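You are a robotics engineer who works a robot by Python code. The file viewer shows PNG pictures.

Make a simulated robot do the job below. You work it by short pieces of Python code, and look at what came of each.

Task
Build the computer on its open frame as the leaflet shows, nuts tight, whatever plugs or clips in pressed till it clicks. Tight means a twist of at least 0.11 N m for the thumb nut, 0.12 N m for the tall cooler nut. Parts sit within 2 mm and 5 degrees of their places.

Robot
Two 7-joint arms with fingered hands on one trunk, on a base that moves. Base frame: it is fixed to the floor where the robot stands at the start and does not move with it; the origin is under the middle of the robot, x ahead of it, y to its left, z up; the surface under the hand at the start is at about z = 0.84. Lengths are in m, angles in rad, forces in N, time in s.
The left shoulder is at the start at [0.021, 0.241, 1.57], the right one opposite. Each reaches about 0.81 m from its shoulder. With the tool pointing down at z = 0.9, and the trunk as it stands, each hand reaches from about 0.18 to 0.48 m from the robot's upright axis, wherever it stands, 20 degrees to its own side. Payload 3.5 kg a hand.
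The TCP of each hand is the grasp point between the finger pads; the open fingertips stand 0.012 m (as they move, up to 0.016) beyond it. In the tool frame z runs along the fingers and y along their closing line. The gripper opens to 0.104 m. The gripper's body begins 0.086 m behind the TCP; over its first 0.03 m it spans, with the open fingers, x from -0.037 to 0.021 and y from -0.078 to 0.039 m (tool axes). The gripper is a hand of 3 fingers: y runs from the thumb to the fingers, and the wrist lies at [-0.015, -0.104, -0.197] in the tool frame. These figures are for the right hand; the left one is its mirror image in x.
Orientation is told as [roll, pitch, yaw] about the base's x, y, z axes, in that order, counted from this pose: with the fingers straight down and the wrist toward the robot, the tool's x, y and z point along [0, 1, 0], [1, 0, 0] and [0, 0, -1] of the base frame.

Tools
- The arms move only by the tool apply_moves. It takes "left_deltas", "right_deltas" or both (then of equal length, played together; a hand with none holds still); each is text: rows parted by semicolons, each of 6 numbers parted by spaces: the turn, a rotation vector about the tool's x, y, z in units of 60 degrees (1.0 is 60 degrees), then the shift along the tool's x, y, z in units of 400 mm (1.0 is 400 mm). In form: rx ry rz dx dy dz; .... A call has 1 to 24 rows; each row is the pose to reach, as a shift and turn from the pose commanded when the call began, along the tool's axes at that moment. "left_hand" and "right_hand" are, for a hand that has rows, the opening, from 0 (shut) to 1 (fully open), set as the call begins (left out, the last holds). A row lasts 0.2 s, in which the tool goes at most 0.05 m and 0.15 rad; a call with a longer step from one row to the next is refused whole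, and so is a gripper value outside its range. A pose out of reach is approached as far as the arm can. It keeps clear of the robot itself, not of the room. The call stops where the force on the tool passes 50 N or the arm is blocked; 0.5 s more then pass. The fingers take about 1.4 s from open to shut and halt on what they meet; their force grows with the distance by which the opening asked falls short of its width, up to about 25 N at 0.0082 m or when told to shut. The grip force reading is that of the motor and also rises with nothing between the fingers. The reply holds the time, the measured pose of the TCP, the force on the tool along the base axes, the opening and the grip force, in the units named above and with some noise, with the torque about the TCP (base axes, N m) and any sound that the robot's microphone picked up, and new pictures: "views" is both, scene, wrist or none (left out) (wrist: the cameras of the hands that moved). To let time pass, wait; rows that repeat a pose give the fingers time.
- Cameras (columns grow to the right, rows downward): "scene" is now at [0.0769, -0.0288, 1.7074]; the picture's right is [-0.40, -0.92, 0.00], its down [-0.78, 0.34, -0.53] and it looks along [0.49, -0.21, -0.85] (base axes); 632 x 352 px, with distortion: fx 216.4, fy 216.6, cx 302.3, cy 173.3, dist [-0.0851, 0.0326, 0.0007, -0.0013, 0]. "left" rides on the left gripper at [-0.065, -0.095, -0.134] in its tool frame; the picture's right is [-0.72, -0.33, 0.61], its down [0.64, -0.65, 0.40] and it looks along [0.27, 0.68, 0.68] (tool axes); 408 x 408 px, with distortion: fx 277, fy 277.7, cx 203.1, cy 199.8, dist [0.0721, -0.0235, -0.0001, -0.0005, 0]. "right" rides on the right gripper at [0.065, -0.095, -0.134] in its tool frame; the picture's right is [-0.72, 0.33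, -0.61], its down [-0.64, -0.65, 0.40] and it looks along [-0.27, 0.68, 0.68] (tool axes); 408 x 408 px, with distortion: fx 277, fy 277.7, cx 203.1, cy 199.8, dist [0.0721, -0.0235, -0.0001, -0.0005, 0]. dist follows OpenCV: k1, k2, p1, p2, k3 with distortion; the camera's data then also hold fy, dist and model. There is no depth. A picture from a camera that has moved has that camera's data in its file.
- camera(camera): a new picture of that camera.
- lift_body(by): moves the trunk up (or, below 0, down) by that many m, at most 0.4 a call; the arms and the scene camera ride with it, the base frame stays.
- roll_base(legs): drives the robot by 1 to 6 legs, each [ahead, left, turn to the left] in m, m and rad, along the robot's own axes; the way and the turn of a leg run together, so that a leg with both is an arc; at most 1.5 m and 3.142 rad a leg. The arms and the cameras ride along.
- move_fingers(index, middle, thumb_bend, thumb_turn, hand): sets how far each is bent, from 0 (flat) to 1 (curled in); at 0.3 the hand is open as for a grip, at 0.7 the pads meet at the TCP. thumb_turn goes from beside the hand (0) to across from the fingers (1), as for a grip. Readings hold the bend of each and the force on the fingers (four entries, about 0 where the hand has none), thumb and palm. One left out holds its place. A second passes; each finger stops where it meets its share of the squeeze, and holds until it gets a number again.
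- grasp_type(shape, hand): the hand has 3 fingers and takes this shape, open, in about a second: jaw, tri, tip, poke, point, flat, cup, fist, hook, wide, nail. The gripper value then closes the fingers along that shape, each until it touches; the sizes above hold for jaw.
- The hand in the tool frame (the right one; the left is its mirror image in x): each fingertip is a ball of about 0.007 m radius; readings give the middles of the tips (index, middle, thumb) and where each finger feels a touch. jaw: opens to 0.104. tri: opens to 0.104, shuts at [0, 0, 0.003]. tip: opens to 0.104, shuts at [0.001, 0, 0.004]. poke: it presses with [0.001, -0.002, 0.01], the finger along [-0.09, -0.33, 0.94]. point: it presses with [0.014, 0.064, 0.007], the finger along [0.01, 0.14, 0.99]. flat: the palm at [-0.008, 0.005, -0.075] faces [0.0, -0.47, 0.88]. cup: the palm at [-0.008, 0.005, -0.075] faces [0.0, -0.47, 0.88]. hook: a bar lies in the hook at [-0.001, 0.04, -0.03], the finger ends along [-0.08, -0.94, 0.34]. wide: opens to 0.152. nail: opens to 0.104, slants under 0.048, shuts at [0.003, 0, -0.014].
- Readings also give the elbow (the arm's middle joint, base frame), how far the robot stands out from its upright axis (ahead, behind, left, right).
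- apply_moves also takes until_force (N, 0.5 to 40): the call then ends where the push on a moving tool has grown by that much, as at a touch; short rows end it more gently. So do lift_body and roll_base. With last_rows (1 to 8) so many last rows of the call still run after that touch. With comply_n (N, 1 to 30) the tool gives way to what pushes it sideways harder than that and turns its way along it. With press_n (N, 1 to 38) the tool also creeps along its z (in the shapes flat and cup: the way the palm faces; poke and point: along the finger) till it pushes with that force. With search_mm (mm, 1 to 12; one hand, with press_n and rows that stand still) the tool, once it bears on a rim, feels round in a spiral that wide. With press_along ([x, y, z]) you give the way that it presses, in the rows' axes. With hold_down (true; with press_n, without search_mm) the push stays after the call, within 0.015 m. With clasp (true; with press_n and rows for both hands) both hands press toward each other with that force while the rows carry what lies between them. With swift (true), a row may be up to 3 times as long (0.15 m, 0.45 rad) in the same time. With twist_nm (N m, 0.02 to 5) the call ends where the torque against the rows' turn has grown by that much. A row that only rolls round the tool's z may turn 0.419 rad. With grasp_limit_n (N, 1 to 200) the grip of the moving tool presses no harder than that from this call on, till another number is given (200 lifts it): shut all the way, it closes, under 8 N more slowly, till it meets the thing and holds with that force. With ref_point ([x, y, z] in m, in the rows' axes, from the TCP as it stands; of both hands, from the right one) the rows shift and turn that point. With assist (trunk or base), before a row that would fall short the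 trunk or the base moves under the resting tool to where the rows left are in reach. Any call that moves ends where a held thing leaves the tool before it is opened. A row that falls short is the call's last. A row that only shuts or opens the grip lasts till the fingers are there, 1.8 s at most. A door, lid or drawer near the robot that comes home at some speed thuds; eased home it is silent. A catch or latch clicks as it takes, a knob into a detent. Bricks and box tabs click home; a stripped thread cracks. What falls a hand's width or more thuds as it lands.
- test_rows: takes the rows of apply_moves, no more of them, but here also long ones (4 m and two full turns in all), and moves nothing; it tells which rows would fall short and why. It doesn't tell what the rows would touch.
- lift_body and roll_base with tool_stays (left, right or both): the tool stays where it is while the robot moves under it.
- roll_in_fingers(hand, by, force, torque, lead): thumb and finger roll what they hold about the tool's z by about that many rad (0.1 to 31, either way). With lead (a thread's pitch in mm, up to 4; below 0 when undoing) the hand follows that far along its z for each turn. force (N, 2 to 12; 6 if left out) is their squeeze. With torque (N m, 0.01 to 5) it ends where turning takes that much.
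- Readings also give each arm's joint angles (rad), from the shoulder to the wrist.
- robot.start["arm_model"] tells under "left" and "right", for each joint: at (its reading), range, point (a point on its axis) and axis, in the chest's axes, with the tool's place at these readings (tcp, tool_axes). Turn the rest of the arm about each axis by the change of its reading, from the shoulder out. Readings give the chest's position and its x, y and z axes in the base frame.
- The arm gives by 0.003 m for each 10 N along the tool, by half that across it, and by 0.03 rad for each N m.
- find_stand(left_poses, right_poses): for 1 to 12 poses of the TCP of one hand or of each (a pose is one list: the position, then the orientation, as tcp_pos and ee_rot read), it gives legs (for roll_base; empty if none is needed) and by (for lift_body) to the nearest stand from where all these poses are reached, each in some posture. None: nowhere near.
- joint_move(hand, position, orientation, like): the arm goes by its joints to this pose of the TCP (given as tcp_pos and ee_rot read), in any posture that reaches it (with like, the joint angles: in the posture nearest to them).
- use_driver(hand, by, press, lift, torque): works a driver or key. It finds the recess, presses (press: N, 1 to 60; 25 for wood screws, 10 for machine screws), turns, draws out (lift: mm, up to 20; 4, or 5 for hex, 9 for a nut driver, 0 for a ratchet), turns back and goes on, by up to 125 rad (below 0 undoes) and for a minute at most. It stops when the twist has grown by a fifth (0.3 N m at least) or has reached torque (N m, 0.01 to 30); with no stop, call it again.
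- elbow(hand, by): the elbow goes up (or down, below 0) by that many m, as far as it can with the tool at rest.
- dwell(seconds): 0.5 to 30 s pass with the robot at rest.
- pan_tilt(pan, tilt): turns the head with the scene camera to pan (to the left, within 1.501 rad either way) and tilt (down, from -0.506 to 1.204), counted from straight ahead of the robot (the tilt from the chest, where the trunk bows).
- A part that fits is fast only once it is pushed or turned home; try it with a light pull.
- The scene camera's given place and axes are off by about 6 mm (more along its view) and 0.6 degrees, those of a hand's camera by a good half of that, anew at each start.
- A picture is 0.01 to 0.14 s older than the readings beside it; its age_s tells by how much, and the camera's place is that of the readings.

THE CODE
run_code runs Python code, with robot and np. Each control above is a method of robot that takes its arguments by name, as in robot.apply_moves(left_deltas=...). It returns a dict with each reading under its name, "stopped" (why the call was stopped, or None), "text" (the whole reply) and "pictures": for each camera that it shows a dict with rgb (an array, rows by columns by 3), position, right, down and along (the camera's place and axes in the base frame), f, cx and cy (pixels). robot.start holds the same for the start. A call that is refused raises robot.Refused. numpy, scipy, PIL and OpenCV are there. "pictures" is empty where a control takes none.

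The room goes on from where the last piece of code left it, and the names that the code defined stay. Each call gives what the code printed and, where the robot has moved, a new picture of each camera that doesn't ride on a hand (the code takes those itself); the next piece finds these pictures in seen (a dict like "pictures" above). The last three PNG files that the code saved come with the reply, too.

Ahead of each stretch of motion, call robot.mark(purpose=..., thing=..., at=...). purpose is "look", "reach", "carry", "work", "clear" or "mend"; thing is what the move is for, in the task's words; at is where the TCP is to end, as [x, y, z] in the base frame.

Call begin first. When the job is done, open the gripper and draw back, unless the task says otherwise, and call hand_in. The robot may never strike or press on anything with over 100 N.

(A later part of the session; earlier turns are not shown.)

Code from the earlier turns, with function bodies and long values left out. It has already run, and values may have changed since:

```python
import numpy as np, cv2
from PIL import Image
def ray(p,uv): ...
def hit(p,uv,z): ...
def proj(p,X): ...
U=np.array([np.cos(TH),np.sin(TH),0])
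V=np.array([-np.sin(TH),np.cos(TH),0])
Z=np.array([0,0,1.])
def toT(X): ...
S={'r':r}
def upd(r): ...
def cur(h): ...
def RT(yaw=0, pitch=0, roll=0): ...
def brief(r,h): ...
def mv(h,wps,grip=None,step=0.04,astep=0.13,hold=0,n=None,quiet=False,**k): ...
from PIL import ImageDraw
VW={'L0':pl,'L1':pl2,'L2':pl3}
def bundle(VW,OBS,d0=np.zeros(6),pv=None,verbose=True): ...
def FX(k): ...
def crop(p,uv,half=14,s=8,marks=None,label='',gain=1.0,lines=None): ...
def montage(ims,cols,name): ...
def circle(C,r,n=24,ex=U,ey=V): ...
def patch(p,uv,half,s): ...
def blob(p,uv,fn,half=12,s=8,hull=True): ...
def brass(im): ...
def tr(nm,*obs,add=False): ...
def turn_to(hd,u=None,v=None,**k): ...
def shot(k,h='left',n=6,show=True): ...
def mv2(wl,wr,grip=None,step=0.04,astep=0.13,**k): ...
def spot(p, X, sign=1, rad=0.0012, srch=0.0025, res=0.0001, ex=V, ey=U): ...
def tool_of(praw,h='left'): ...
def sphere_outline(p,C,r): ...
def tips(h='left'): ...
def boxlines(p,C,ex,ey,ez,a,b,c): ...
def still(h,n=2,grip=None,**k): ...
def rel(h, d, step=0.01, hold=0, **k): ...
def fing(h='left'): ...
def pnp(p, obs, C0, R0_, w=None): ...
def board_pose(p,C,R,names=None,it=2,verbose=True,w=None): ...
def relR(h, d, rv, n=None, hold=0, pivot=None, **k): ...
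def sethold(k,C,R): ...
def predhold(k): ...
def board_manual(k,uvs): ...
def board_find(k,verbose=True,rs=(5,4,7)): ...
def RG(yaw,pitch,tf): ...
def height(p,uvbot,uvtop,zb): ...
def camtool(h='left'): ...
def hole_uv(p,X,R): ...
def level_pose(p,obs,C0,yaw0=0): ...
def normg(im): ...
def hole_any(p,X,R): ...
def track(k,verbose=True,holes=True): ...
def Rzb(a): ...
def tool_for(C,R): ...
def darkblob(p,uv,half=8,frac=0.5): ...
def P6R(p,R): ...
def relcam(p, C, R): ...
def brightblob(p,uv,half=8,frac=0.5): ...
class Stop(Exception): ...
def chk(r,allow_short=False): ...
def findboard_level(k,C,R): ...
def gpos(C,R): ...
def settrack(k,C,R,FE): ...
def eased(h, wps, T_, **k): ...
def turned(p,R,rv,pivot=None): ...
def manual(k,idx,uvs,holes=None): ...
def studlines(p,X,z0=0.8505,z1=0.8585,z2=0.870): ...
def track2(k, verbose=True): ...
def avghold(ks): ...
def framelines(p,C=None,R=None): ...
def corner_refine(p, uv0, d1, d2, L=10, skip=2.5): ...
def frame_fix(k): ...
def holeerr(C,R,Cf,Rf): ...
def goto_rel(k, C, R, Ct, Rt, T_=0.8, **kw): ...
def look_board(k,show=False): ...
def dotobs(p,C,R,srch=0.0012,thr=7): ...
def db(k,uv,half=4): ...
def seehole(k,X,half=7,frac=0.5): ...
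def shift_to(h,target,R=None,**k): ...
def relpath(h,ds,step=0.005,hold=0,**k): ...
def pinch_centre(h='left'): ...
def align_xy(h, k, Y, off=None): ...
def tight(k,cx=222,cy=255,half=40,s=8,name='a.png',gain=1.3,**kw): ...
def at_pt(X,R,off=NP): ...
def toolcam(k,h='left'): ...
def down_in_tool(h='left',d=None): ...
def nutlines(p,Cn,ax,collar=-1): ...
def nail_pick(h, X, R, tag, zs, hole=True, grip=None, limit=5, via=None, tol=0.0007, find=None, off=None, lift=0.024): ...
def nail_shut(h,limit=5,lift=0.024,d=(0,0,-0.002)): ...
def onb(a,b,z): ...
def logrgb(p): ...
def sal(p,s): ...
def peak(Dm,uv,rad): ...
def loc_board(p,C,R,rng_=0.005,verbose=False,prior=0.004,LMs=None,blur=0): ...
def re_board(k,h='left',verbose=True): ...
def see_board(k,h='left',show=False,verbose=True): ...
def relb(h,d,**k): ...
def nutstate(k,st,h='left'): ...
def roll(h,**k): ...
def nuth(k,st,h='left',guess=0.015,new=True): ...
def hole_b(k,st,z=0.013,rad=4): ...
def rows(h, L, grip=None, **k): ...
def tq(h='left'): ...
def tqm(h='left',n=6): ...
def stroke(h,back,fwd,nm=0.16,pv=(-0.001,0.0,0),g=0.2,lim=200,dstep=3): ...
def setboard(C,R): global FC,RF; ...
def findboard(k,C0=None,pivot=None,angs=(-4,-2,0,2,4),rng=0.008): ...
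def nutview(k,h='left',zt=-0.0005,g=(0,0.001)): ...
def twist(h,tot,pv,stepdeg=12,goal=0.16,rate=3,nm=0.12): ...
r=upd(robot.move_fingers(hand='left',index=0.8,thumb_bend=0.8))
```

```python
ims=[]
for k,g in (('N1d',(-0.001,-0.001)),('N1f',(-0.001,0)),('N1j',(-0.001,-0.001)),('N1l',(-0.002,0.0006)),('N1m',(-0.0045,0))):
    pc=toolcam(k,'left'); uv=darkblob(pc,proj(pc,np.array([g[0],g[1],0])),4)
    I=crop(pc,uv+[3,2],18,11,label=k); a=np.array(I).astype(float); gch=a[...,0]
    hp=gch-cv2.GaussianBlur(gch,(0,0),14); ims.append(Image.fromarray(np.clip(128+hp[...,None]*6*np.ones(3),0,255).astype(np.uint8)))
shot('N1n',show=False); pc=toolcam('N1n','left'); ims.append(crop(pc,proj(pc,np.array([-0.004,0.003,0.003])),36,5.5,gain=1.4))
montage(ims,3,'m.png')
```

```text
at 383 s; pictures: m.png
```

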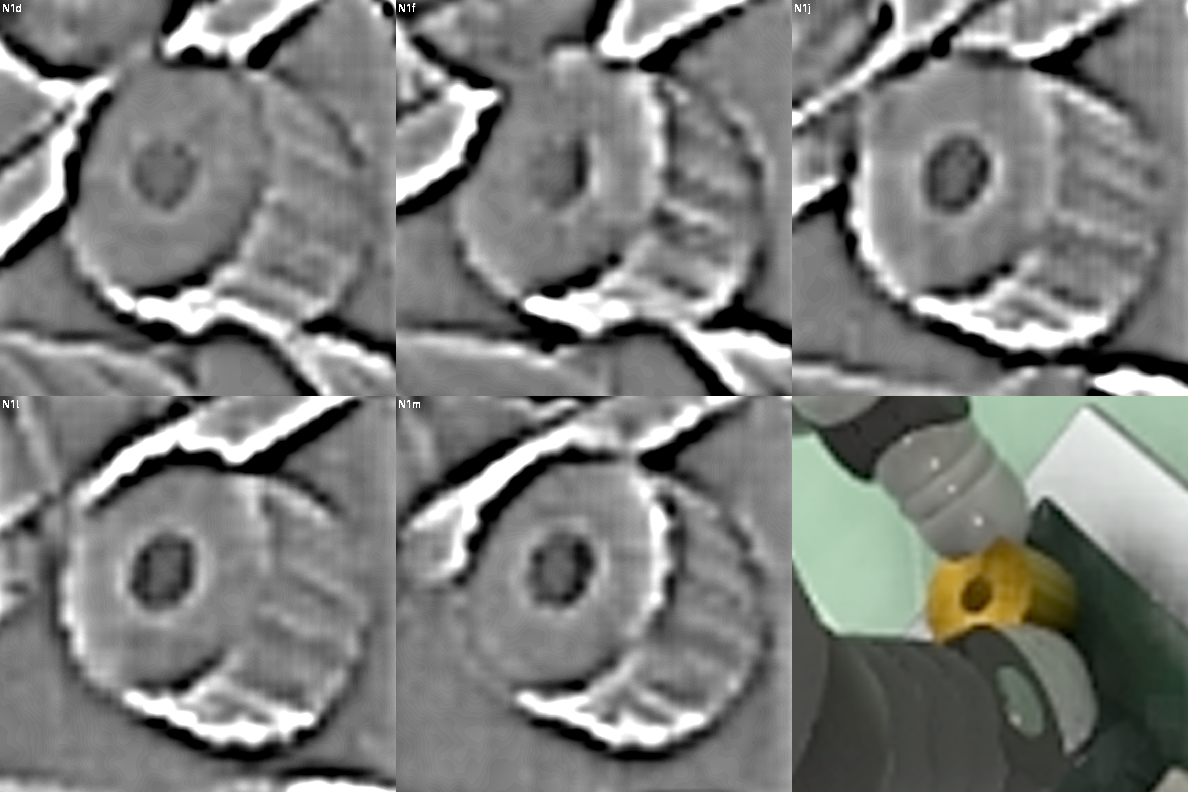

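```python
def ribs(k,h='left',g=(-0.004,0.003),zt=0.0):
    pc=toolcam(k,h); uv=darkblob(pc,proj(pc,np.array([g[0],g[1],zt])),4); Hh=hit(pc,uv,zt)
    th=np.radians(np.arange(150,300,1.0)); zz=np.arange(0.0005,0.0095,0.0005)
    P=np.array([[Hh+[0.0072*np.cos(t),0.0072*np.sin(t),z] for t in th] for z in zz])
    U_=proj(pc,P.reshape(-1,3)).reshape(len(zz),len(th),2).astype(np.float32)
    im=cv2.remap(pc['rgb'].astype(np.float32),U_[...,0],U_[...,1],cv2.INTER_CUBIC)
    return Hh,im
out=[]
shot('N1o0',n=12,show=False); out.append(ribs('N1o0'))
for i in range(3):
    r=rows('left',[(0,0,3,0,-0.0005*(i==0),0),(0,0,6,0,-0.001*(i==0),0)],ref_point=[-0.0045,0.003,0]); print(tq(),r['left_finger forces'],r['left_fingertips'])
    shot('N1o%d'%(i+1),n=12,show=False); out.append(ribs('N1o%d'%(i+1)))
ims=[]
for Hh,im in out:
    print((Hh*1e3).round(1)); g_=np.log(im[...,0]+5); hp=g_-cv2.GaussianBlur(g_,(0,0),sigmaX=8,sigmaY=0.1)
    a=np.vstack([np.clip(im,0,255),np.clip(128+hp[...,None]*1500*np.ones(3),0,255)]).astype(np.uint8)
    ims.append(Image.fromarray(cv2.resize(a,None,fx=6,fy=5,interpolation=cv2.INTER_LINEAR)))
montage(ims,1,'m.png')
```

```text
left T [ 0.8186 -0.6368  0.8762] F [ 0.2  2.5 -0.5] w 0.0085 gf 10.8 | stop: None | left joints allow a turn about the tool's z of: [1.222, -1.396]
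[ 0.019 -0.025 -0.04 ] [9.3, 0.0, 0.0, 0.0, 11.6, 0.1] [[-0.007, 0.0146, 0.0026], [0.0104, 0.0528, 0.0046], [-0.0018, -0.0091, 0.002]]
left T [ 0.8201 -0.6363  0.8759] F [1.  2.5 0.1] w 0.0084 gf 11.0 | stop: None | left joints allow a turn about the tool's z of: [1.222, -1.571]
[ 0.041  0.031 -0.07 ] [9.4, 0.0, 0.1, 0.0, 12.1, 0.1] [[-0.007, 0.0146, 0.0026], [0.0104, 0.0528, 0.0046], [-0.0044, -0.009, 0.0016]]
left T [ 0.8192 -0.6377  0.876 ] F [0.2 3.4 0. ] w 0.0084 gf 11.2 | stop: None | left joints allow a turn about the tool's z of: [1.047, -1.571]
[-0.008 -0.021 -0.05 ] [9.7, 0.0, 0.0, 0.0, 12.3, 0.0] [[-0.0057, 0.0137, 0.0014], [0.0104, 0.0528, 0.0046], [-0.0032, -0.0096, 0.0038]]
[-3.8  1.9  0. ]
code140:15: RuntimeWarning: invalid value encountered in log
  print((Hh*1e3).round(1)); g_=np.log(im[...,0]+5); hp=g_-cv2.GaussianBlur(g_,(0,0),sigmaX=8,sigmaY=0.1)
code140:16: RuntimeWarning: invalid value encountered in cast
  a=np.vstack([np.clip(im,0,255),np.clip(128+hp[...,None]*1500*np.ones(3),0,255)]).astype(np.uint8)
[-4.4  1.8  0. ]
[-4.7  1.8  0. ]
[-5.6  2.2  0. ]
at 385 s; pictures: scene, m.png
```

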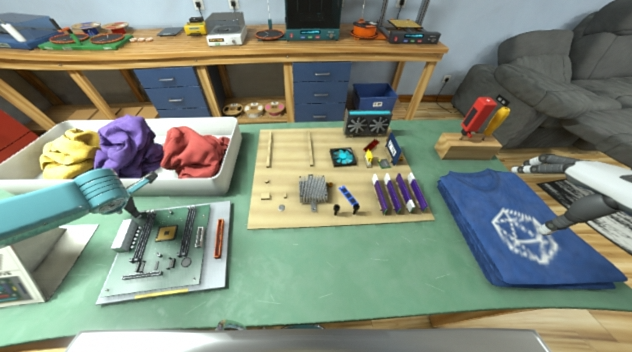

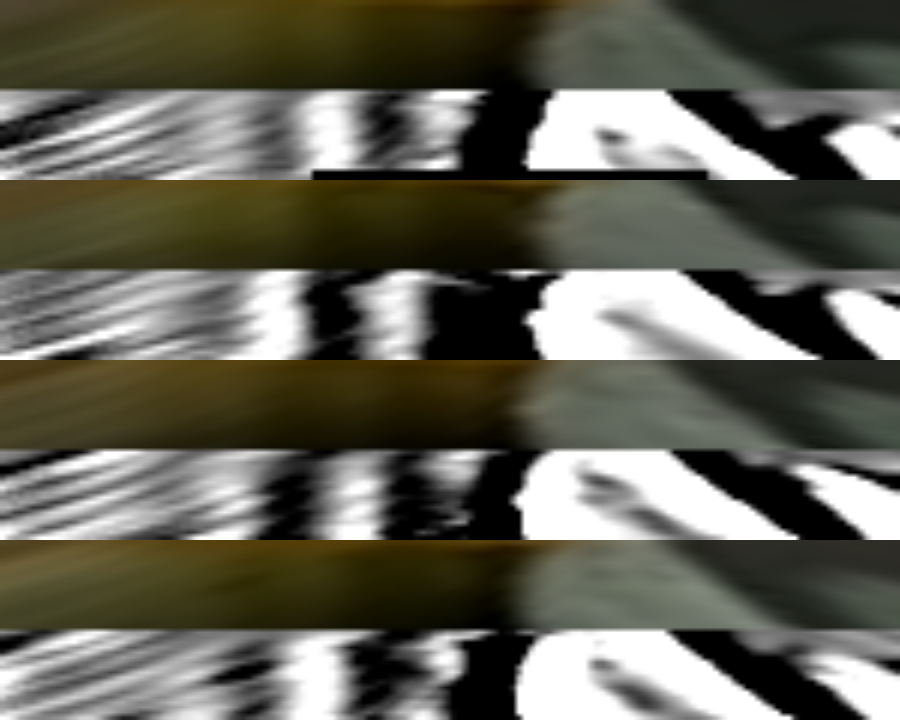

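```python
robot.mark(purpose='mend',thing='thumb nut',at=[float(x) for x in cur('left')[0]])
p,R=cur('left'); Xn=p+R@np.array([-0.0053,0.002,0]); print(toT(Xn))
r=rows('left',[(0,0,0,0,0,0)]*2,grip=0.26)
P1=(Xn-RT(104)@np.array([-0.0028,-0.0005,0]))*[1,1,0]
chk(mv('left',[(p+0.018*Z,R),(P1+0.902*Z,RT(104))],step=0.015))
r=upd(robot.grasp_type(shape='tip',hand='left'))
r=chk(mv('left',[(P1+0.896*Z,RT(104))],grip=0.22,step=0.0012,hold=1)); fing('left')
r=mv('left',[(P1+0.8755*Z,RT(104))],step=0.005,hold=1,until_force=3); fing('left'); print(r.get('left_touch'))
Hh=nutview('N1p',zt=0.0005,g=(-0.003,0))
```

```text
[ 0.8135 -0.637   0.876 ]
left T [ 0.8188 -0.6391  0.8763] F [ 0.3 -0.8  0.6] w 0.0309 gf 0.0 | stop: None | left joints allow a turn about the tool's z of: [1.047, -1.571]
left T [ 0.8176 -0.636   0.9005] F [ 0.7 -0.9  0.1] w 0.0282 gf 0.1 | stop: None | left joints allow a turn about the tool's z of: [1.92, -0.873]
   err mm [ 1.2  0.8 -1.5] deg 0.31
left T [ 0.8165 -0.638   0.898 ] F [0.2 0.6 0.3] w 0.0291 gf 1.7 | stop: None | left joints allow a turn about the tool's z of: [1.92, -0.873]
   err mm [ 0.1 -1.2  2. ] deg 0.27
  tips [[0.0002, 0.0192, 0.0039], [0.0094, -0.0038, -0.0476], [0.0004, -0.0236, 0.0023]] forces [0.1, 0.0, 0.0, 0.0, 0.0, 0.1] torque [-0.01  0.05  0.01]
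left T [ 0.8168 -0.6362  0.8744] F [ 0.   0.  -0.2] w 0.0253 gf 0.1 | stop: stopped in row 6 (left hand): the force on the tool changed by as much as was asked; the commanded pose now lies on the row's line, as far along as the tool got | left joints allow a turn about the tool's z of: [1.745, -0.873] / stopped in row 6 (left hand): the force on the tool changed by as much as was asked; the commanded pose now lies on the row's line, as far along as the tool got
   err mm [ 0.4  0.6 -1.1] deg 0.27
  tips [[0.0002, 0.0192, 0.0039], [0.0094, -0.0038, -0.0476], [-0.0001, -0.0191, 0.003]] forces [0.0, 0.1, 0.0, 0.0, 0.3, 0.1] torque [ 0.04 -0.03  0.01]
[None, None, [-0.0038, -0.0224, 0.0121]]
nut in tool [-2.3  1.8  0.5]
at 392 s; pictures: scene, m.png
```

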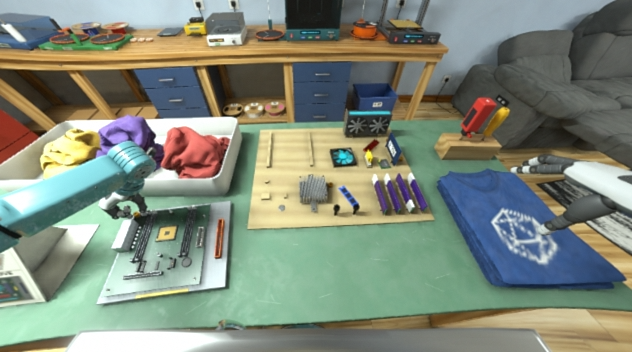

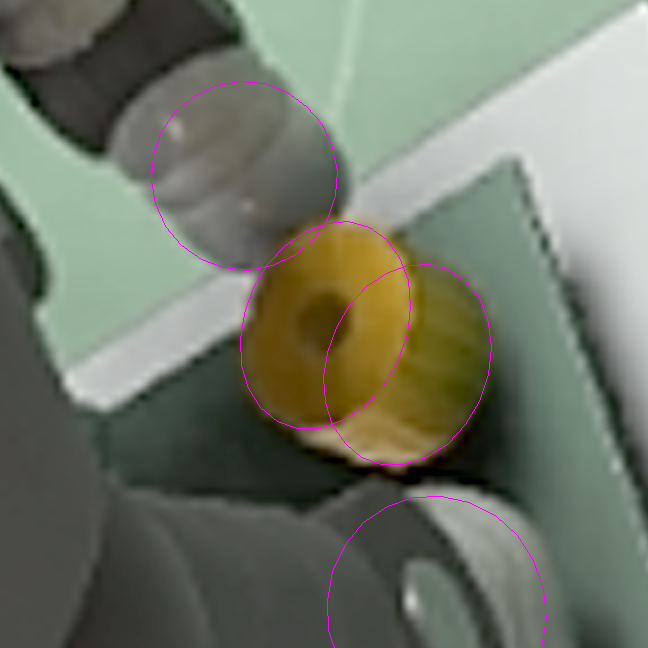

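```python
robot.mark(purpose='work',thing='thumb nut',at=[float(x) for x in cur('left')[0]])
r=rows('left',[(0,0,0,0,0.001,-0.0003)]*5,grip=0.0,grasp_limit_n=200); fing('left'); print(r.get('left_touch'),tq())
def twist(h,tot,pv,stepdeg=6,goal=0.2,lim=0.004):
    done=0; L=[]
    while done<tot-1e-6:
        r=upd(robot.apply_moves(**{h+'_deltas':'0 0 %.5f 0 0 0;0 0 %.5f 0 0 0'%(stepdeg/120,stepdeg/60)},ref_point=list(pv))); done+=stepdeg
        t=tq(h); F=cur(h)[1].T@np.array(r[h+'_wrist_force']); tn=t[2]-(pv[0]*F[1]-pv[1]*F[0]); L.append(tn); tp=np.array(r[h+'_fingertips'])
        print('   deg',done,'tq %.3f'%tn,'F',F.round(1),r[h+'_finger forces'],(tp[0]*1e3).round(1),(tp[2]*1e3).round(1),'w',r[h+'_gripper_width'])
        if r['stopped'] or -tn>goal or r[h+'_gripper_width']<0.004 or abs(tp[2,0]-tp[0,0])>lim+0.002: break
    return L
L=twist('left',24,(-0.0025,0,0))
```

```text
left T [ 0.8182 -0.6359  0.873 ] F [0.4 1.1 0.2] w 0.0119 gf 24.6 | stop: None | left joints allow a turn about the tool's z of: [1.745, -0.873]
  tips [[-0.0011, 0.012, 0.0029], [0.009, -0.0036, -0.0496], [-0.0003, -0.0097, 0.0027]] forces [21.0, 0.0, 0.0, 0.1, 22.0, 0.0] torque [-0.02  0.05 -0.01]
[[-0.0012, 0.0087, 0.0035], None, [-0.0007, -0.0058, 0.0016]] [-0.005 -0.05   0.01 ]
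   deg 6 tq -0.034 F [ 2.2 -1.6  0.7] [21.7, 0.0, 0.0, 0.1, 22.9, 0.0] [-1.1 12.   2.9] [-0.2 -9.9  1.9] w 0.0102
   deg 12 tq -0.014 F [7.3 2.2 0.2] [0.1, 0.0, 0.0, 0.0, 0.0, 0.1] [-2.4  6.5  1.4] [ 4.2 -0.9 -0.1] w 0.01
at 395 s; pictures: scene
```

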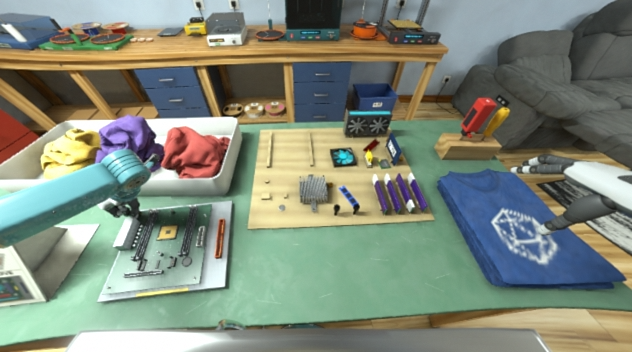

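```python
robot.mark(purpose='mend',thing='thumb nut',at=[float(x) for x in cur('left')[0]])
r=rows('left',[(0,0,0,0.001,0,-0.0005),(0,0,0,0.002,0,-0.001)]+[(0,0,0,0.002,0,-0.001)]*2,grip=0.24); fing('left')
shot('N1q'); Hh=nutview('N1q',zt=0.0005,g=(-0.01,0))
c=FX('N1q'); pt,Rt=tool_of(VW['N1q'],'left'); Y=pt+Rt@Hh; print(toT(Y))
b=findboard('N1q',pivot=(Y,np.array([-0.098,-0.098,0.013])),rng=0.003)
```

```text
left T [ 0.8178 -0.6365  0.8755] F [-0.3  0.2  0.2] w 0.027 gf 0.0 | stop: None | left joints allow a turn about the tool's z of: [1.571, -1.222]
  tips [[-0.0001, 0.0203, 0.0037], [0.0077, -0.0045, -0.0472], [-0.0003, -0.0213, 0.0039]] forces [0.0, 0.0, 0.1, 0.0, 0.5, 0.0] torque [ 0.03 -0.01  0.03]
nut in tool [-8.7 -1.2  0.5]
[ 0.8099 -0.636   0.8735]
-4 0 9 [ 0.9067 -0.5368  0.8605] 0.69
-2 6 0.37 [ 0.9019 -0.5316  0.8582] 3.46
0 6 0.35 [ 0.9011 -0.5313  0.8586] 4.11
2 5 0.18 [ 0.8997 -0.5309  0.8585] 4.83
4 5 0.18 [ 0.8997 -0.5309  0.8584] 4.85
at 396 s; pictures: scene, l.png, m.png
```

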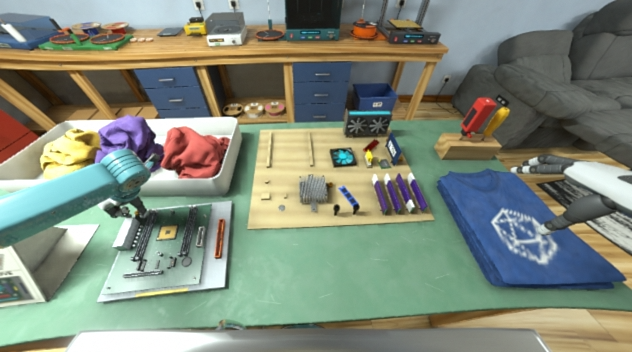

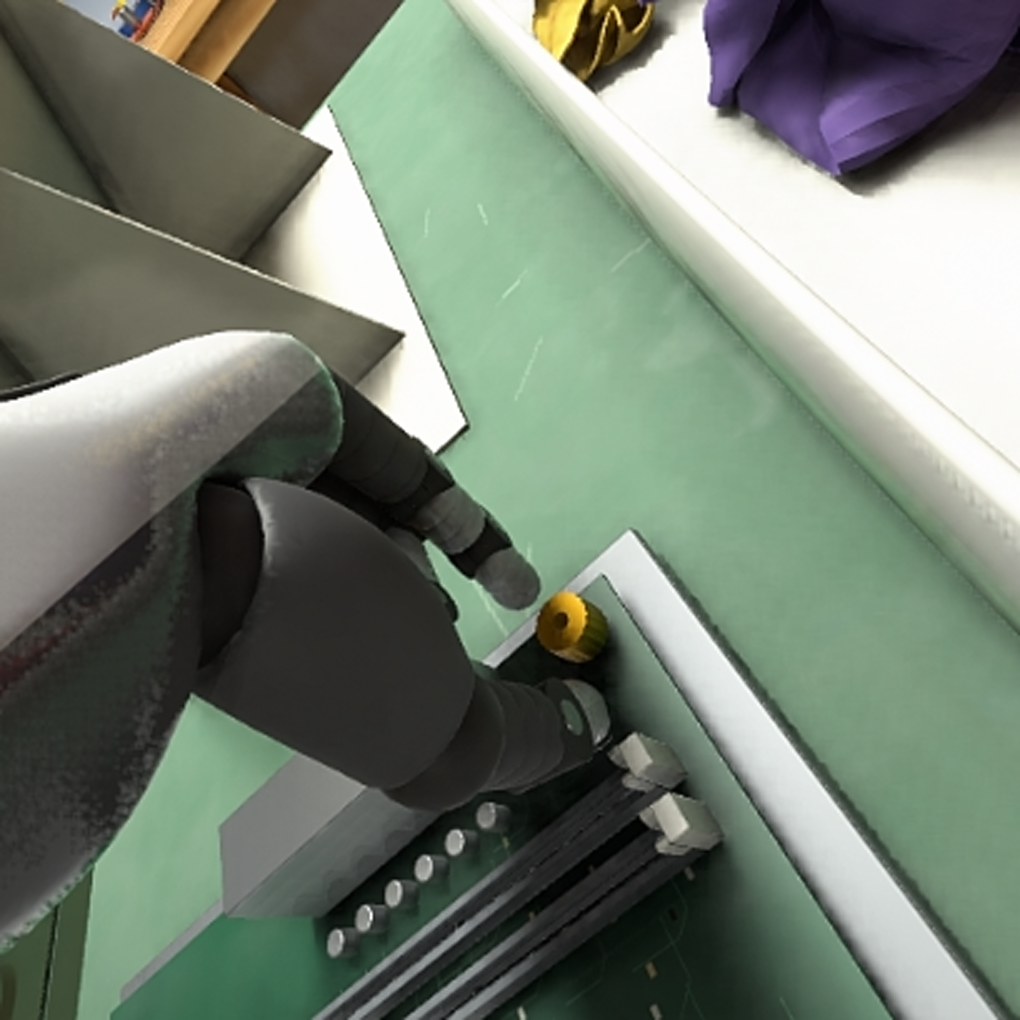

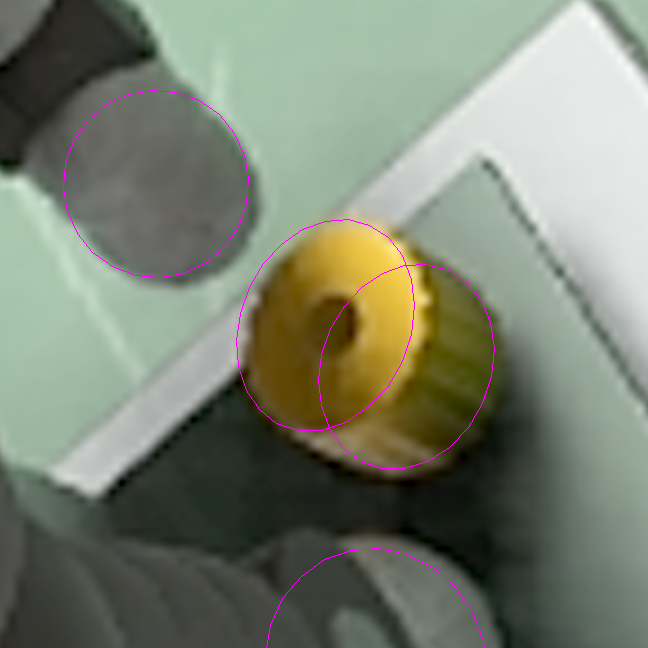

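```python
setboard(b[3],b[4])
r=rows('left',[(0,0,-4,-0.004,-0.0005,0),(0,0,-8,-0.0083,-0.001,0.0005),(0,0,-10,-0.0083,-0.001,0.0005),(0,0,-10,-0.0083,-0.001,0.0005)],grip=0.22); fing('left')
Hh=nutview('N1r',zt=0.0,g=(-0.001,0))
```

```text
board now [ 0.9011 -0.5313  0.8614] yaw 4.11
left T [ 0.8098 -0.634   0.8753] F [ 0.4  0.3 -0.1] w 0.0218 gf 0.0 | stop: None | left joints allow a turn about the tool's z of: [1.745, -1.047]
  tips [[-0.0001, 0.019, 0.004], [0.0091, -0.0035, -0.0465], [-0.0005, -0.0202, 0.0036]] forces [0.0, 0.0, 0.1, 0.0, 0.1, 0.0] torque [-0.01  0.02  0.04]
nut in tool [-1.  -0.8  0. ]
at 397 s; pictures: scene, m.png
```

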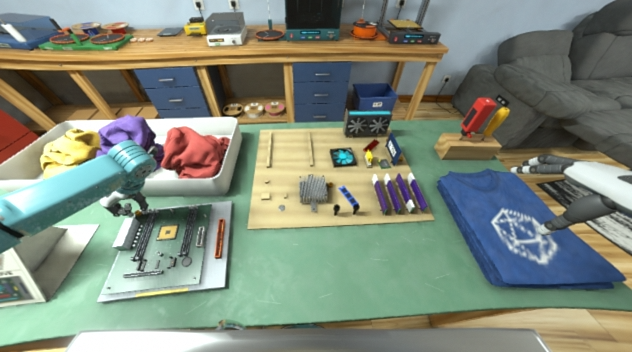

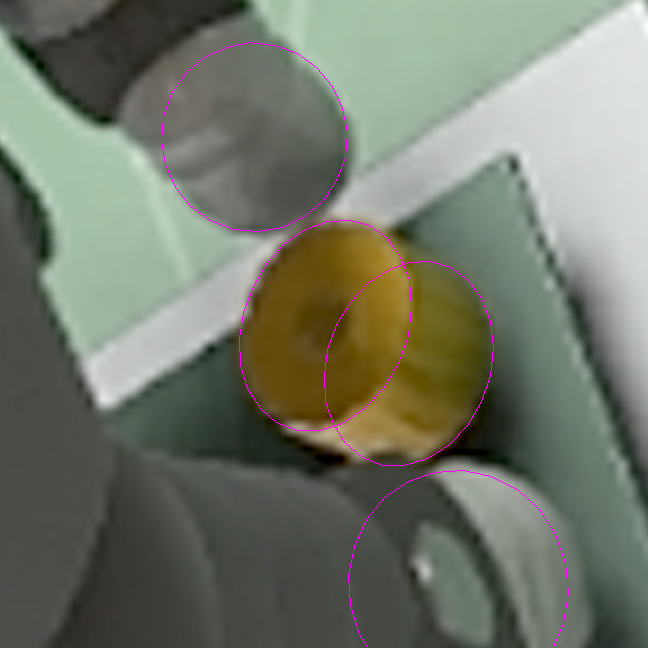

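```python
robot.mark(purpose='work',thing='thumb nut',at=[float(x) for x in cur('left')[0]])
r=rows('left',[(0,0,0,0,0,0)]*4,grip=0.0,grasp_limit_n=20); fing('left'); print(r.get('left_touch'),tq())
r=rows('left',[(0,0,6*(i+1),0,0,0) for i in range(5)],twist_nm=0.125,ref_point=[-0.001,-0.0005,0]); fing('left'); print(r.get('left_touch'),tq(),r['left_ee_rot'])
for i in range(5):
    r=upd(robot.apply_moves(left_deltas='0 0 0 0 0 0')); print(r['time'],tq(),(cur('left')[1].T@np.array(r['left_wrist_force'])).round(1),r['left_finger forces'],r['left_fingertips'][0],r['left_fingertips'][2])
    if r['left_gripper_width']<0.004: break
```

```text
left T [ 0.8098 -0.6344  0.8751] F [0.1 0.8 0.5] w 0.0068 gf 19.9 | stop: None | left joints allow a turn about the tool's z of: [1.745, -1.047]
  tips [[-0.0009, 0.0105, 0.004], [0.0084, -0.0028, -0.0565], [0.0, -0.0119, 0.0034]] forces [18.9, 0.0, 0.0, 0.0, 18.8, 0.1] torque [-0.   -0.02  0.  ]
[[-0.0008, 0.0068, 0.0037], None, [-0.0001, -0.0065, 0.003]] [-0.007  0.021 -0.   ]
left T [ 0.8066 -0.6349  0.8752] F [-3.5  3.1  0.6] w 0.0063 gf 19.7 | stop: None | left joints allow a turn about the tool's z of: [1.222, -1.571]
  tips [[-0.0028, 0.0091, 0.0037], [0.0098, -0.002, -0.0576], [-0.0021, -0.0115, 0.0032]] forces [16.4, 0.0, 0.0, 0.0, 18.6, 0.0] torque [-0.01 -0.01  0.08]
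[[-0.0015, 0.0049, 0.0045], None, [-0.0002, -0.0077, 0.0028]] [-0.002  0.014 -0.08 ] [-0.007, 0.004, -2.227]
401.2 [-0.035 -0.012 -0.07 ] [-4.9 -1.  -0.2] [16.4, 0.0, 0.1, 0.0, 18.5, 0.0] [-0.0028, 0.0091, 0.0037] [-0.0021, -0.0115, 0.0032]
401.5 [-0.027 -0.018 -0.13 ] [-4.4 -0.8  0.1] [16.3, 0.0, 0.0, 0.0, 18.5, 0.0] [-0.0028, 0.0091, 0.0037] [-0.0021, -0.0115, 0.0032]
401.8 [-0.008  0.006 -0.08 ] [-5.2 -1.  -0.4] [16.4, 0.0, 0.0, 0.0, 18.7, 0.0] [-0.0028, 0.0091, 0.0037] [-0.0021, -0.0115, 0.0032]
402.1 [-0.035 -0.012 -0.11 ] [-5.7 -1.2 -0.5] [16.4, 0.0, 0.0, 0.0, 18.6, 0.0] [-0.0028, 0.0091, 0.0037] [-0.0021, -0.0115, 0.0032]
402.4 [-0.047  0.022 -0.13 ] [-4.3 -0.5 -0.1] [16.4, 0.0, 0.0, 0.0, 18.6, 0.0] [-0.0028, 0.0091, 0.0037] [-0.0021, -0.0115, 0.0032]
at 402 s; pictures: scene
```

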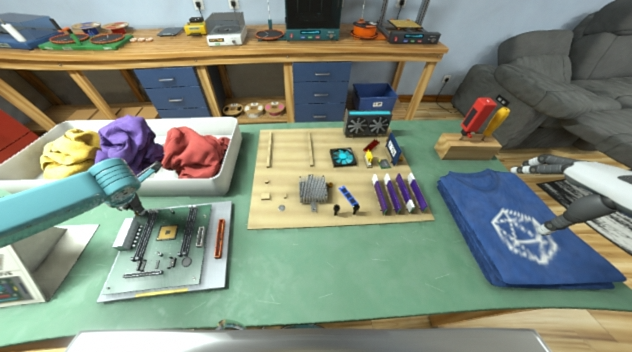

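```python
shot('N1s',n=10,show=False); pc=toolcam('N1s','left')
ims=[]
for x in (-0.001,0.0005,0.002):
    ims.append(crop(pc,proj(pc,np.array([0,0,0.002])),26,7,gain=1.5,label='%.1f'%(x*1e3),lines=nutlines(pc,np.array([x,-0.0012,0.005]),-Z)[:2]))
ims.append(crop(pc,proj(pc,np.array([0,0,0.002])),26,7,gain=1.6))
montage(ims,2,'m.png')
pb,tb,Rtb,o=re_board('N1s'); print(Rtb.T@(np.array([-0.0975,-0.0985,0.013])-tb)*1e3)
```

```text
board: shift [-0.1  0.1 -3.6] turn [ 0.06  0.13 -0.27] n 6/7 rms 0.17
[4.346  0.1923 3.8634]
at 402 s; pictures: m.png
```

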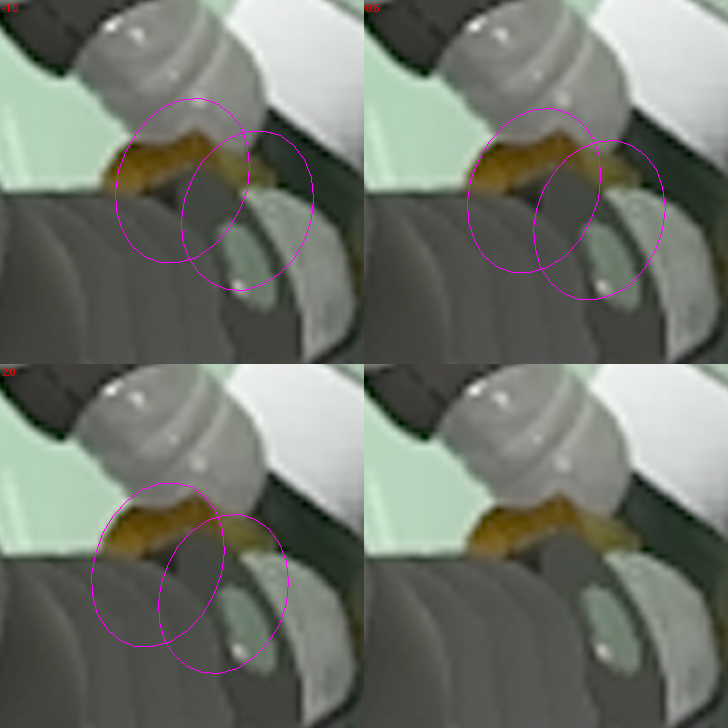

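```python
ims=[]
for k,tp in (('N1s',[[-0.0028,0.0091,0.0037],[-0.0021,-0.0115,0.0032]]),('N1e',[[-0.0011,0.0112,0.0038],[-0.0013,-0.012,0.0021]]),('N1r',[[-0.0001,0.019,0.004],[-0.0005,-0.0202,0.0036]]),('N1o3',[[-0.0057,0.0137,0.0014],[-0.0032,-0.0096,0.0038]])):
    pc=toolcam(k,'left'); ims.append(crop(pc,proj(pc,np.array([0,0,0.002])),40,6,gain=1.5,label=k,lines=[sphere_outline(pc,np.array(t),0.007) for t in tp]))
montage(ims,2,'m.png')
```

```text
at 402 s; pictures: m.png
```

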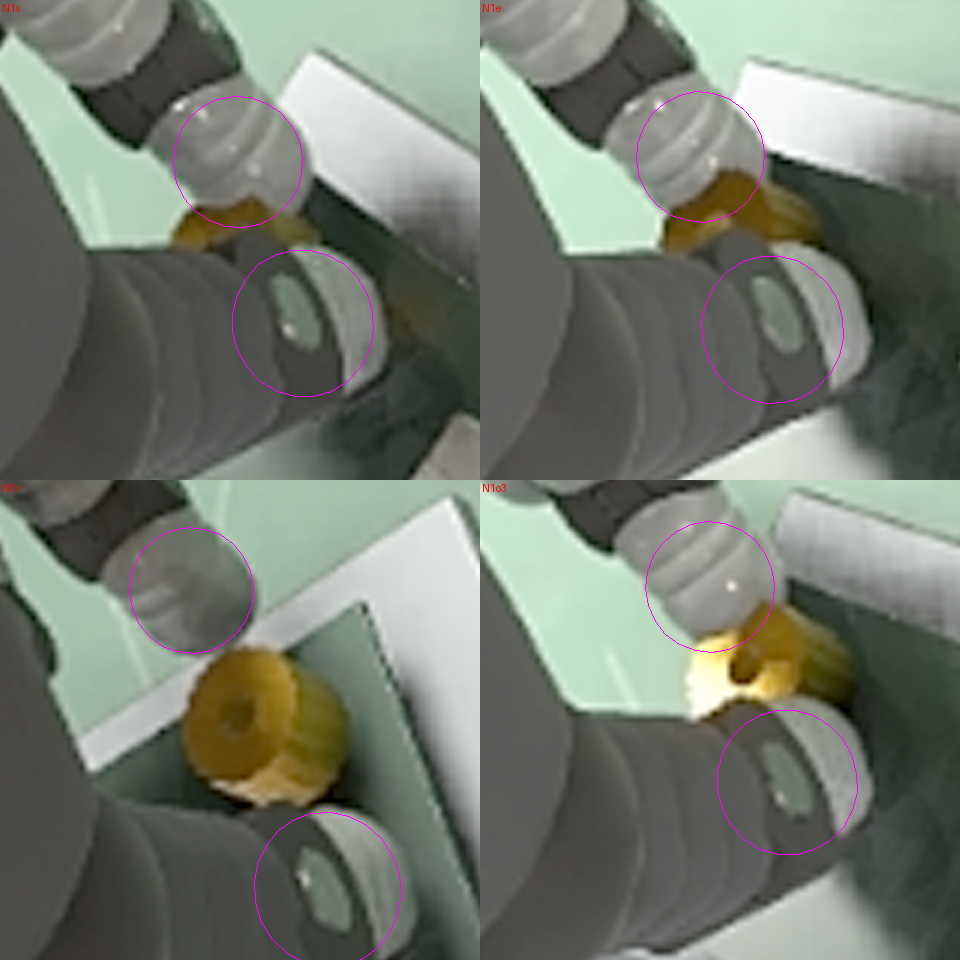

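```python
def holeuv(k,g,zt=0.0,rad=5):
    pc=toolcam(k,'left'); return darkblob(pc,proj(pc,np.array([g[0],g[1],zt])),rad)
UVS={'N1h':darkblob(FX('N1h'),(204.5,264.5),3),'N1j':holeuv('N1j',(-0.0008,-0.0013),-0.0005,3),'N1l':holeuv('N1l',(-0.002,0.0006),-0.0005,3),'N1m':holeuv('N1m',(-0.0045,0),0.0005,3),'N1o3':holeuv('N1o3',(-0.0056,0.0022),0,3),'N1p':holeuv('N1p',(-0.0023,0.0018),0.0005,3),'N1o0':holeuv('N1o0',(-0.0038,0.0019),0,3)}
for ks in (('N1h','N1j'),('N1h','N1j','N1l','N1m'),('N1m','N1o0','N1o3','N1p')):
    A=np.zeros((3,3));B=np.zeros(3)
    for k in ks:
        c=FX(k); d=ray(c,UVS[k]); d=d/np.linalg.norm(d); M=np.eye(3)-np.outer(d,d); A+=M; B+=M@c['position']
    X=np.linalg.solve(A,B); print(ks,toT(X).round(4),[np.round(proj(FX(k),X)-UVS[k],1).tolist() for k in ks])
for k in ('N1d','N1j','N1m','N1p','N1r','N1s'):
    pb,tb,Rtb,o=re_board(k,verbose=False); print(k,len(o),(tb*1e3).round(1),toT(tool_of(VW[k],'left')[0]))
```

```text
('N1h', 'N1j') [ 0.814  -0.6376  0.873 ] [[0.9, 0.0], [-0.7, -0.6]]
('N1h', 'N1j', 'N1l', 'N1m') [ 0.8142 -0.6385  0.8723] [[0.4, -0.0], [-0.5, -1.6], [-0.0, 0.8], [0.2, 0.5]]
('N1m', 'N1o0', 'N1o3', 'N1p') [ 0.8166 -0.6406  0.8687] [[-0.0, 0.6], [1.8, 0.3], [0.4, 0.2], [-1.8, -1.8]]
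N1d 6 [-96.8 -98.6  15.2] [ 0.8115 -0.6349  0.8748]
N1j 7 [-94.7 -99.3  12.8] [ 0.8139 -0.6374  0.8753]
N1m 4 [-95.7 -96.7  17.6] [ 0.8174 -0.6366  0.8762]
N1p 5 [-97.7 -95.7  16. ] [ 0.8154 -0.6345  0.8738]
N1r 6 [-97.9 -97.   16.7] [ 0.8099 -0.635   0.8755]
N1s 6 [-101.4  -96.7   16.9] [ 0.8069 -0.635   0.8746]
at 402 s; pictures: none, as the robot has not moved
```

```python
def ribw(k,uv,ztop=0.8725,th=None):
    c=FX(k); X=hit(c,uv,ztop); th=np.radians(np.arange(60,240,1.0)) if th is None else th; zz=np.arange(0.0015,0.0086,0.0005)
    P=np.array([[X+0.0072*(np.cos(t)*U+np.sin(t)*V)-z*Z for t in th] for z in zz])
    U_=proj(c,P.reshape(-1,3)).reshape(len(zz),len(th),2).astype(np.float32)
    return np.clip(cv2.remap(c['rgb'].astype(np.float32),U_[...,0],U_[...,1],cv2.INTER_CUBIC),0,255)
UVS.update({'N1c':darkblob(FX('N1c'),(224,265),3),'N1d':holeuv('N1d',(-0.0012,-0.0006),0.0007,3),'N1f':holeuv('N1f',(-0.0011,-0.0001),-0.0005,3),'N1q':darkblob(FX('N1q'),(224.5,248),3),'N1r':holeuv('N1r',(-0.001,-0.0008),0,3)})
ims=[]
for k in ('N1c','N1d','N1f','N1h','N1j','N1l','N1m','N1o0','N1o3','N1p','N1q','N1r'):
    im=ribw(k,UVS[k]); g_=np.log(im[...,0]+im[...,1]+10); hp=g_-cv2.GaussianBlur(g_,(0,0),sigmaX=7,sigmaY=0.1)
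    a=np.clip(128+hp[...,None]*1500*np.ones(3),0,255).astype(np.uint8); I=Image.fromarray(cv2.resize(a,None,fx=5,fy=5,interpolation=cv2.INTER_LINEAR)); d=ImageDraw.Draw(I); d.text((2,2),k,fill=(255,0,0))
    for x in range(0,900,100): d.line([(x,0),(x,8)],fill=(255,0,0))
    d.line([(0,74),(900,74)],fill=(255,0,0)); ims.append(I)
montage(ims,1,'m.png')
```

```text
at 402 s; pictures: m.png
```

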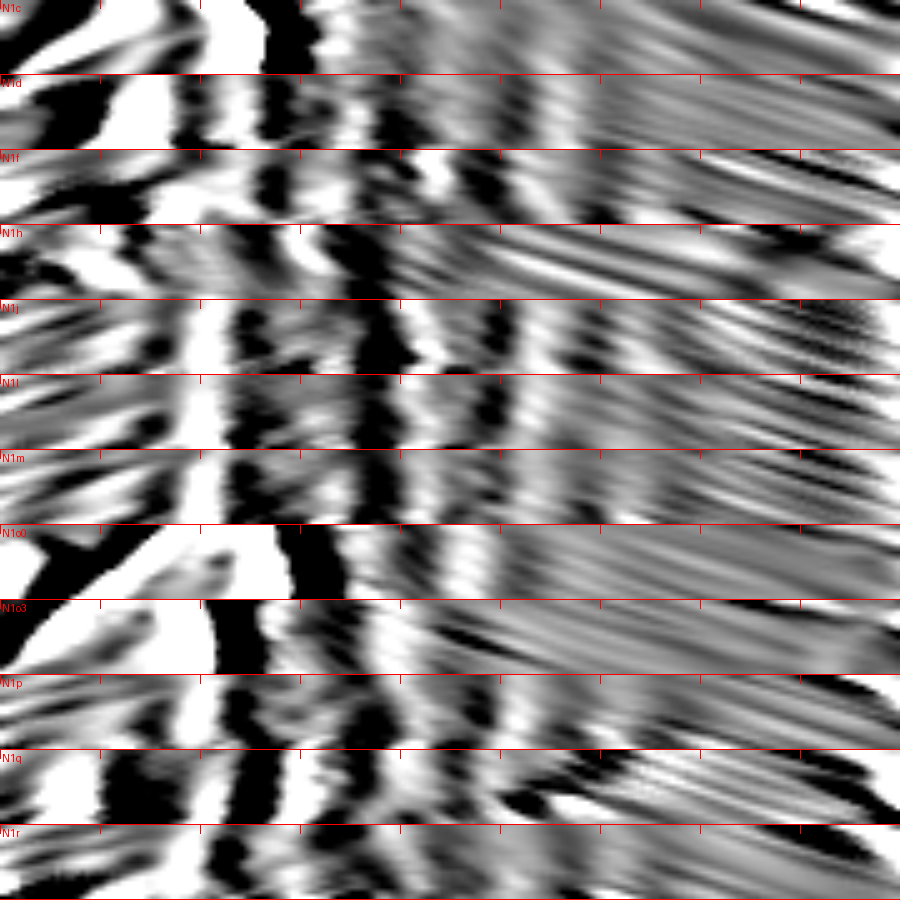

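```python
robot.mark(purpose='work',thing='thumb nut',at=[float(x) for x in cur('left')[0]])
r=rows('left',[(0,0,0,0,0,0)]*2+[(0,0,-11,0,0,0),(0,0,-22,0,0,0),(0,0,-33,0,0,0),(0,0,-33,0,0,0),(0,0,-30,0,0,0),(0,0,-27,0,0,0)],grip=0.2,ref_point=[-0.001,-0.0005,0]); fing('left')
Hh=nutview('N1t',zt=0.002,g=(-0.001,0))
# the fingertips as the camera sees them, for a like-for-like offset
im=ribw('N1t',holeuv('N1t',Hh[:2],0.002,3)); g_=np.log(im[...,0]+im[...,1]+10); hp=g_-cv2.GaussianBlur(g_,(0,0),sigmaX=7,sigmaY=0.1)
Image.fromarray(cv2.resize(np.clip(128+hp[...,None]*1500*np.ones(3),0,255).astype(np.uint8),None,fx=5,fy=5)).save('k.png')
```

```text
left T [ 0.8103 -0.6359  0.874 ] F [-0.1  0.2  0.5] w 0.0199 gf 0.0 | stop: None | left joints allow a turn about the tool's z of: [1.745, -1.047]
  tips [[0.0003, 0.0186, 0.0043], [0.0093, -0.0036, -0.0467], [-0.0006, -0.0198, 0.0031]] forces [0.1, 0.1, 0.0, 0.1, 0.0, 0.0] torque [ 0.02 -0.    0.03]
nut in tool [1.  2.3 2. ]
at 406 s; pictures: scene, m.png, k.png
```

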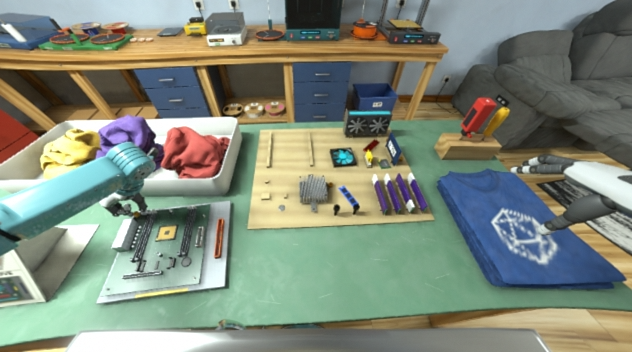

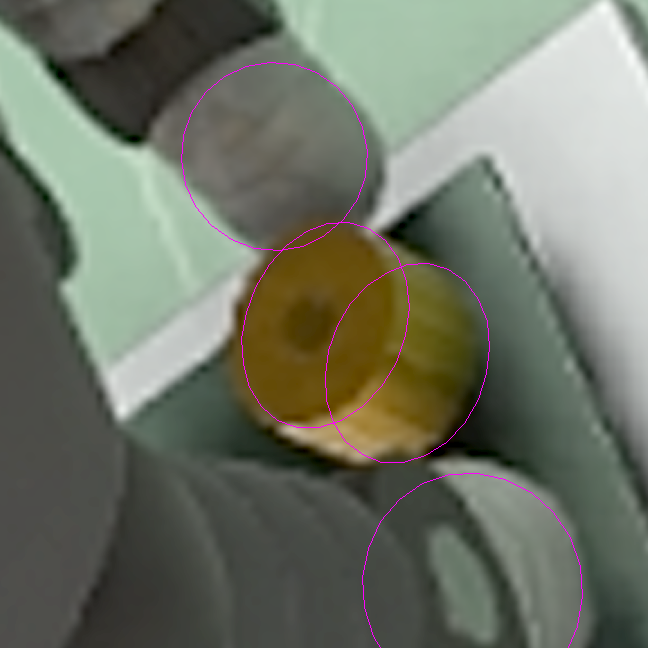

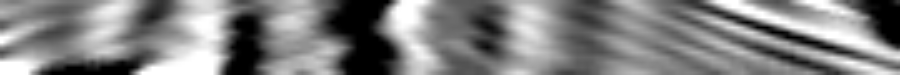

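```python
def yellow(rgb):
    a=cv2.GaussianBlur(rgb.astype(np.float32),(0,0),0.6); return np.clip((a[...,0]-a[...,2])/(a[...,0]+a[...,2]+12),0,0.6)
def nutfit(k,h='left',g=(0,0),zt=0.0,rng=0.005,rad=0.0072,H=0.010,show=True,Ymap=None):
    pc=toolcam(k,h); Ym=yellow(pc['rgb']) if Ymap is None else Ymap(pc['rgb'])
    C0=np.array([g[0],g[1],zt]); th=np.linspace(0,2*np.pi,48,endpoint=False); ring=np.c_[np.cos(th),np.sin(th),0*th]*rad
    P=proj(pc,np.r_[C0+ring,C0+ring+[0,0,H]]); hull=cv2.convexHull(P.astype(np.float32))[:,0]
    seg=np.roll(hull,-1,0)-hull; Ls=np.linalg.norm(seg,axis=1); s=np.r_[0,np.cumsum(Ls)]; ss=np.linspace(0,s[-1],70,endpoint=False); i=np.searchsorted(s,ss,'right')-1
    Q=hull[i]+seg[i]*((ss-s[i])/Ls[i])[:,None]; n=np.c_[seg[i][:,1],-seg[i][:,0]]/Ls[i][:,None]; n*=np.sign(((Q-Q.mean(0))*n).sum(1))[:,None]
    u0=proj(pc,C0); a=np.arange(-rng,rng+1e-9,0.0002); G=np.array(np.meshgrid(a,a)).reshape(2,-1).T; D=proj(pc,C0+np.c_[G,0*G[:,0]])-u0
    f=lambda Pq:cv2.remap(Ym,Pq[...,0].astype(np.float32),Pq[...,1].astype(np.float32),cv2.INTER_LINEAR)
    sc=(f(Q[None]-n*1.2+D[:,None])-f(Q[None]+n*1.2+D[:,None])).mean(1); Hh=C0+np.r_[G[sc.argmax()],0]
    print(k,'nut in tool',(Hh*1e3).round(1),'score %.2f'%sc.max())
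    I=crop(pc,proj(pc,Hh+[0,0,0.004]),30,7,gain=1.5,label=k,lines=nutlines(pc,Hh+0.005*Z,-Z)[:2])
    if show: I.save('m.png')
    return Hh,I
for k in ('N1d','N1f','N1p','N1r','N1t','N1e','N1s'): nutfit(k,show=False)
r=rows('left',[(0,0,1,0.0013,0.001,0),(0,0,2,0.0013,0.001,0)]); shot('N1u',show=False); nutfit('N1u')
```

```text
N1d nut in tool [-1.4 -1.   0. ] score 0.36
N1f nut in tool [-0.8  0.4  0. ] score 0.36
N1p nut in tool [-2.   0.6  0. ] score 0.33
N1r nut in tool [-0.8 -1.   0. ] score 0.36
N1t nut in tool [1.4 1.  0. ] score 0.34
N1e nut in tool [-0.8 -1.4  0. ] score 0.17
N1s nut in tool [ 2.2 -2.   0. ] score 0.11
left T [ 0.8124 -0.6372  0.8755] F [-0.2 -0.2  0.6] w 0.0199 gf 0.1 | stop: None | left joints allow a turn about the tool's z of: [1.745, -1.047]
N1u nut in tool [-0.2 -0.   0. ] score 0.34
at 407 s; pictures: scene, m.png
```

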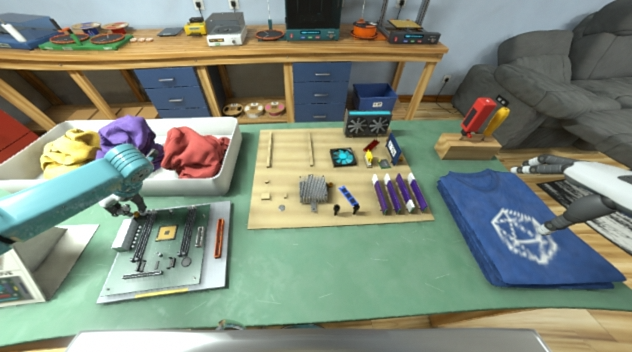

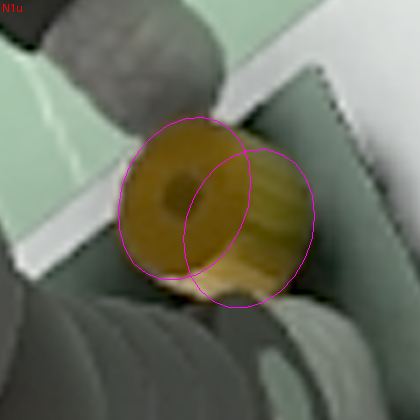

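```python
r=rows('left',[(0,0,0,0,0,0.0007)]*4,grip=0.0,grasp_limit_n=24); fing('left'); print(r.get('left_touch'),tq())
def twist(h,tot,pv,stepdeg=5,goal=0.2,tag='tw',fmax=5.0,omax=0.003,zt=0.0):
    done=0; L=[]; ims=[]
    shot(tag+'0',h,n=4,show=False); H0,I=nutfit(tag+'0',h,g=pv[:2],zt=zt,show=False,rng=0.004); ims.append(I)
    while done<tot-1e-6:
        r=upd(robot.apply_moves(**{h+'_deltas':'0 0 %.5f 0 0 0;0 0 %.5f 0 0 0'%(stepdeg/120,stepdeg/60)},ref_point=list(pv))); done+=stepdeg
        t=tq(h); F=cur(h)[1].T@np.array(r[h+'_wrist_force']); tn=t[2]-(pv[0]*F[1]-pv[1]*F[0]); L.append(tn); tp=np.array(r[h+'_fingertips'])
        k=tag+str(len(L)); shot(k,h,n=4,show=False); Hh,I=nutfit(k,h,g=pv[:2],zt=zt,show=False,rng=0.004); ims.append(I); off=(tp[0,0]+tp[2,0])/2-Hh[0]
        print('   deg',done,'tq %.3f'%tn,'F',F.round(1),r[h+'_finger forces'],(tp[0]*1e3).round(1),(tp[2]*1e3).round(1),'off %.1f'%(off*1e3),toT(cur(h)[0]))
        if r['stopped'] or -tn>goal or tp[0,1]-tp[2,1]<0.017 or abs(F[0])>fmax or abs(off)>omax: break
    montage(ims[-6:],3,'m.png'); return L
L=twist('left',25,(-0.0003,0,0))
```

```text
left T [ 0.813  -0.6388  0.8749] F [ 1.6 -2.5  0.6] w 0.0042 gf 23.3 | stop: None | left joints allow a turn about the tool's z of: [1.745, -1.047]
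  tips [[-0.0006, 0.0114, 0.005], [0.0085, -0.0027, -0.055], [-0.0002, -0.0108, 0.0026]] forces [25.5, 0.0, 0.0, 0.0, 23.0, 0.0] torque [-0.08 -0.01  0.01]
[[-0.0009, 0.0073, 0.006], None, [0.0004, -0.0053, 0.0033]] [-0.082 -0.002 -0.01 ]
tw0 nut in tool [-0.1 -0.6  0. ] score 0.19
tw1 nut in tool [-0.3 -0.4  0. ] score 0.19
   deg 5 tq -0.089 F [1.  3.2 0.2] [26.7, 0.0, 0.1, 0.0, 23.1, 0.1] [ 0.2 10.6  5. ] [ -1.3 -11.    3.1] off -0.3 [ 0.8133 -0.6385  0.8748]
tw2 nut in tool [-0.7 -0.6  0. ] score 0.18
   deg 10 tq -0.099 F [ 3.   2.3 -0.8] [25.8, 0.1, 0.0, 0.0, 23.8, 0.0] [ 0.2 10.6  5. ] [ -1.7 -11.9   2.6] off -0.1 [ 0.8133 -0.6388  0.8748]
tw3 nut in tool [-1.5 -0.6  0. ] score 0.18
   deg 15 tq -0.119 F [ 2.   2.9 -0.9] [26.5, 0.0, 0.0, 0.0, 23.1, 0.1] [ 0.2 10.6  5. ] [ -3.  -11.5   2.1] off 0.1 [ 0.8134 -0.6382  0.8746]
tw4 nut in tool [-0.1 -0.6  0. ] score 0.18
   deg 20 tq -0.179 F [ 1.6  2.4 -0.3] [27.4, 0.0, 0.0, 0.0, 25.0, 0.1] [ 0.1 12.1  4.7] [ -2.8 -10.7   3.4] off -1.3 [ 0.8124 -0.6382  0.8751]
tw5 nut in tool [-0.9 -0.8  0. ] score 0.17
   deg 25 tq -0.301 F [ 3.1  1.6 -0.4] [27.4, 0.0, 0.1, 0.1, 25.1, 0.1] [ 0.1 12.1  4.7] [ -2.3 -10.7   3. ] off -0.2 [ 0.8131 -0.6385  0.8752]
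at 412 s; pictures: scene, m.png
```

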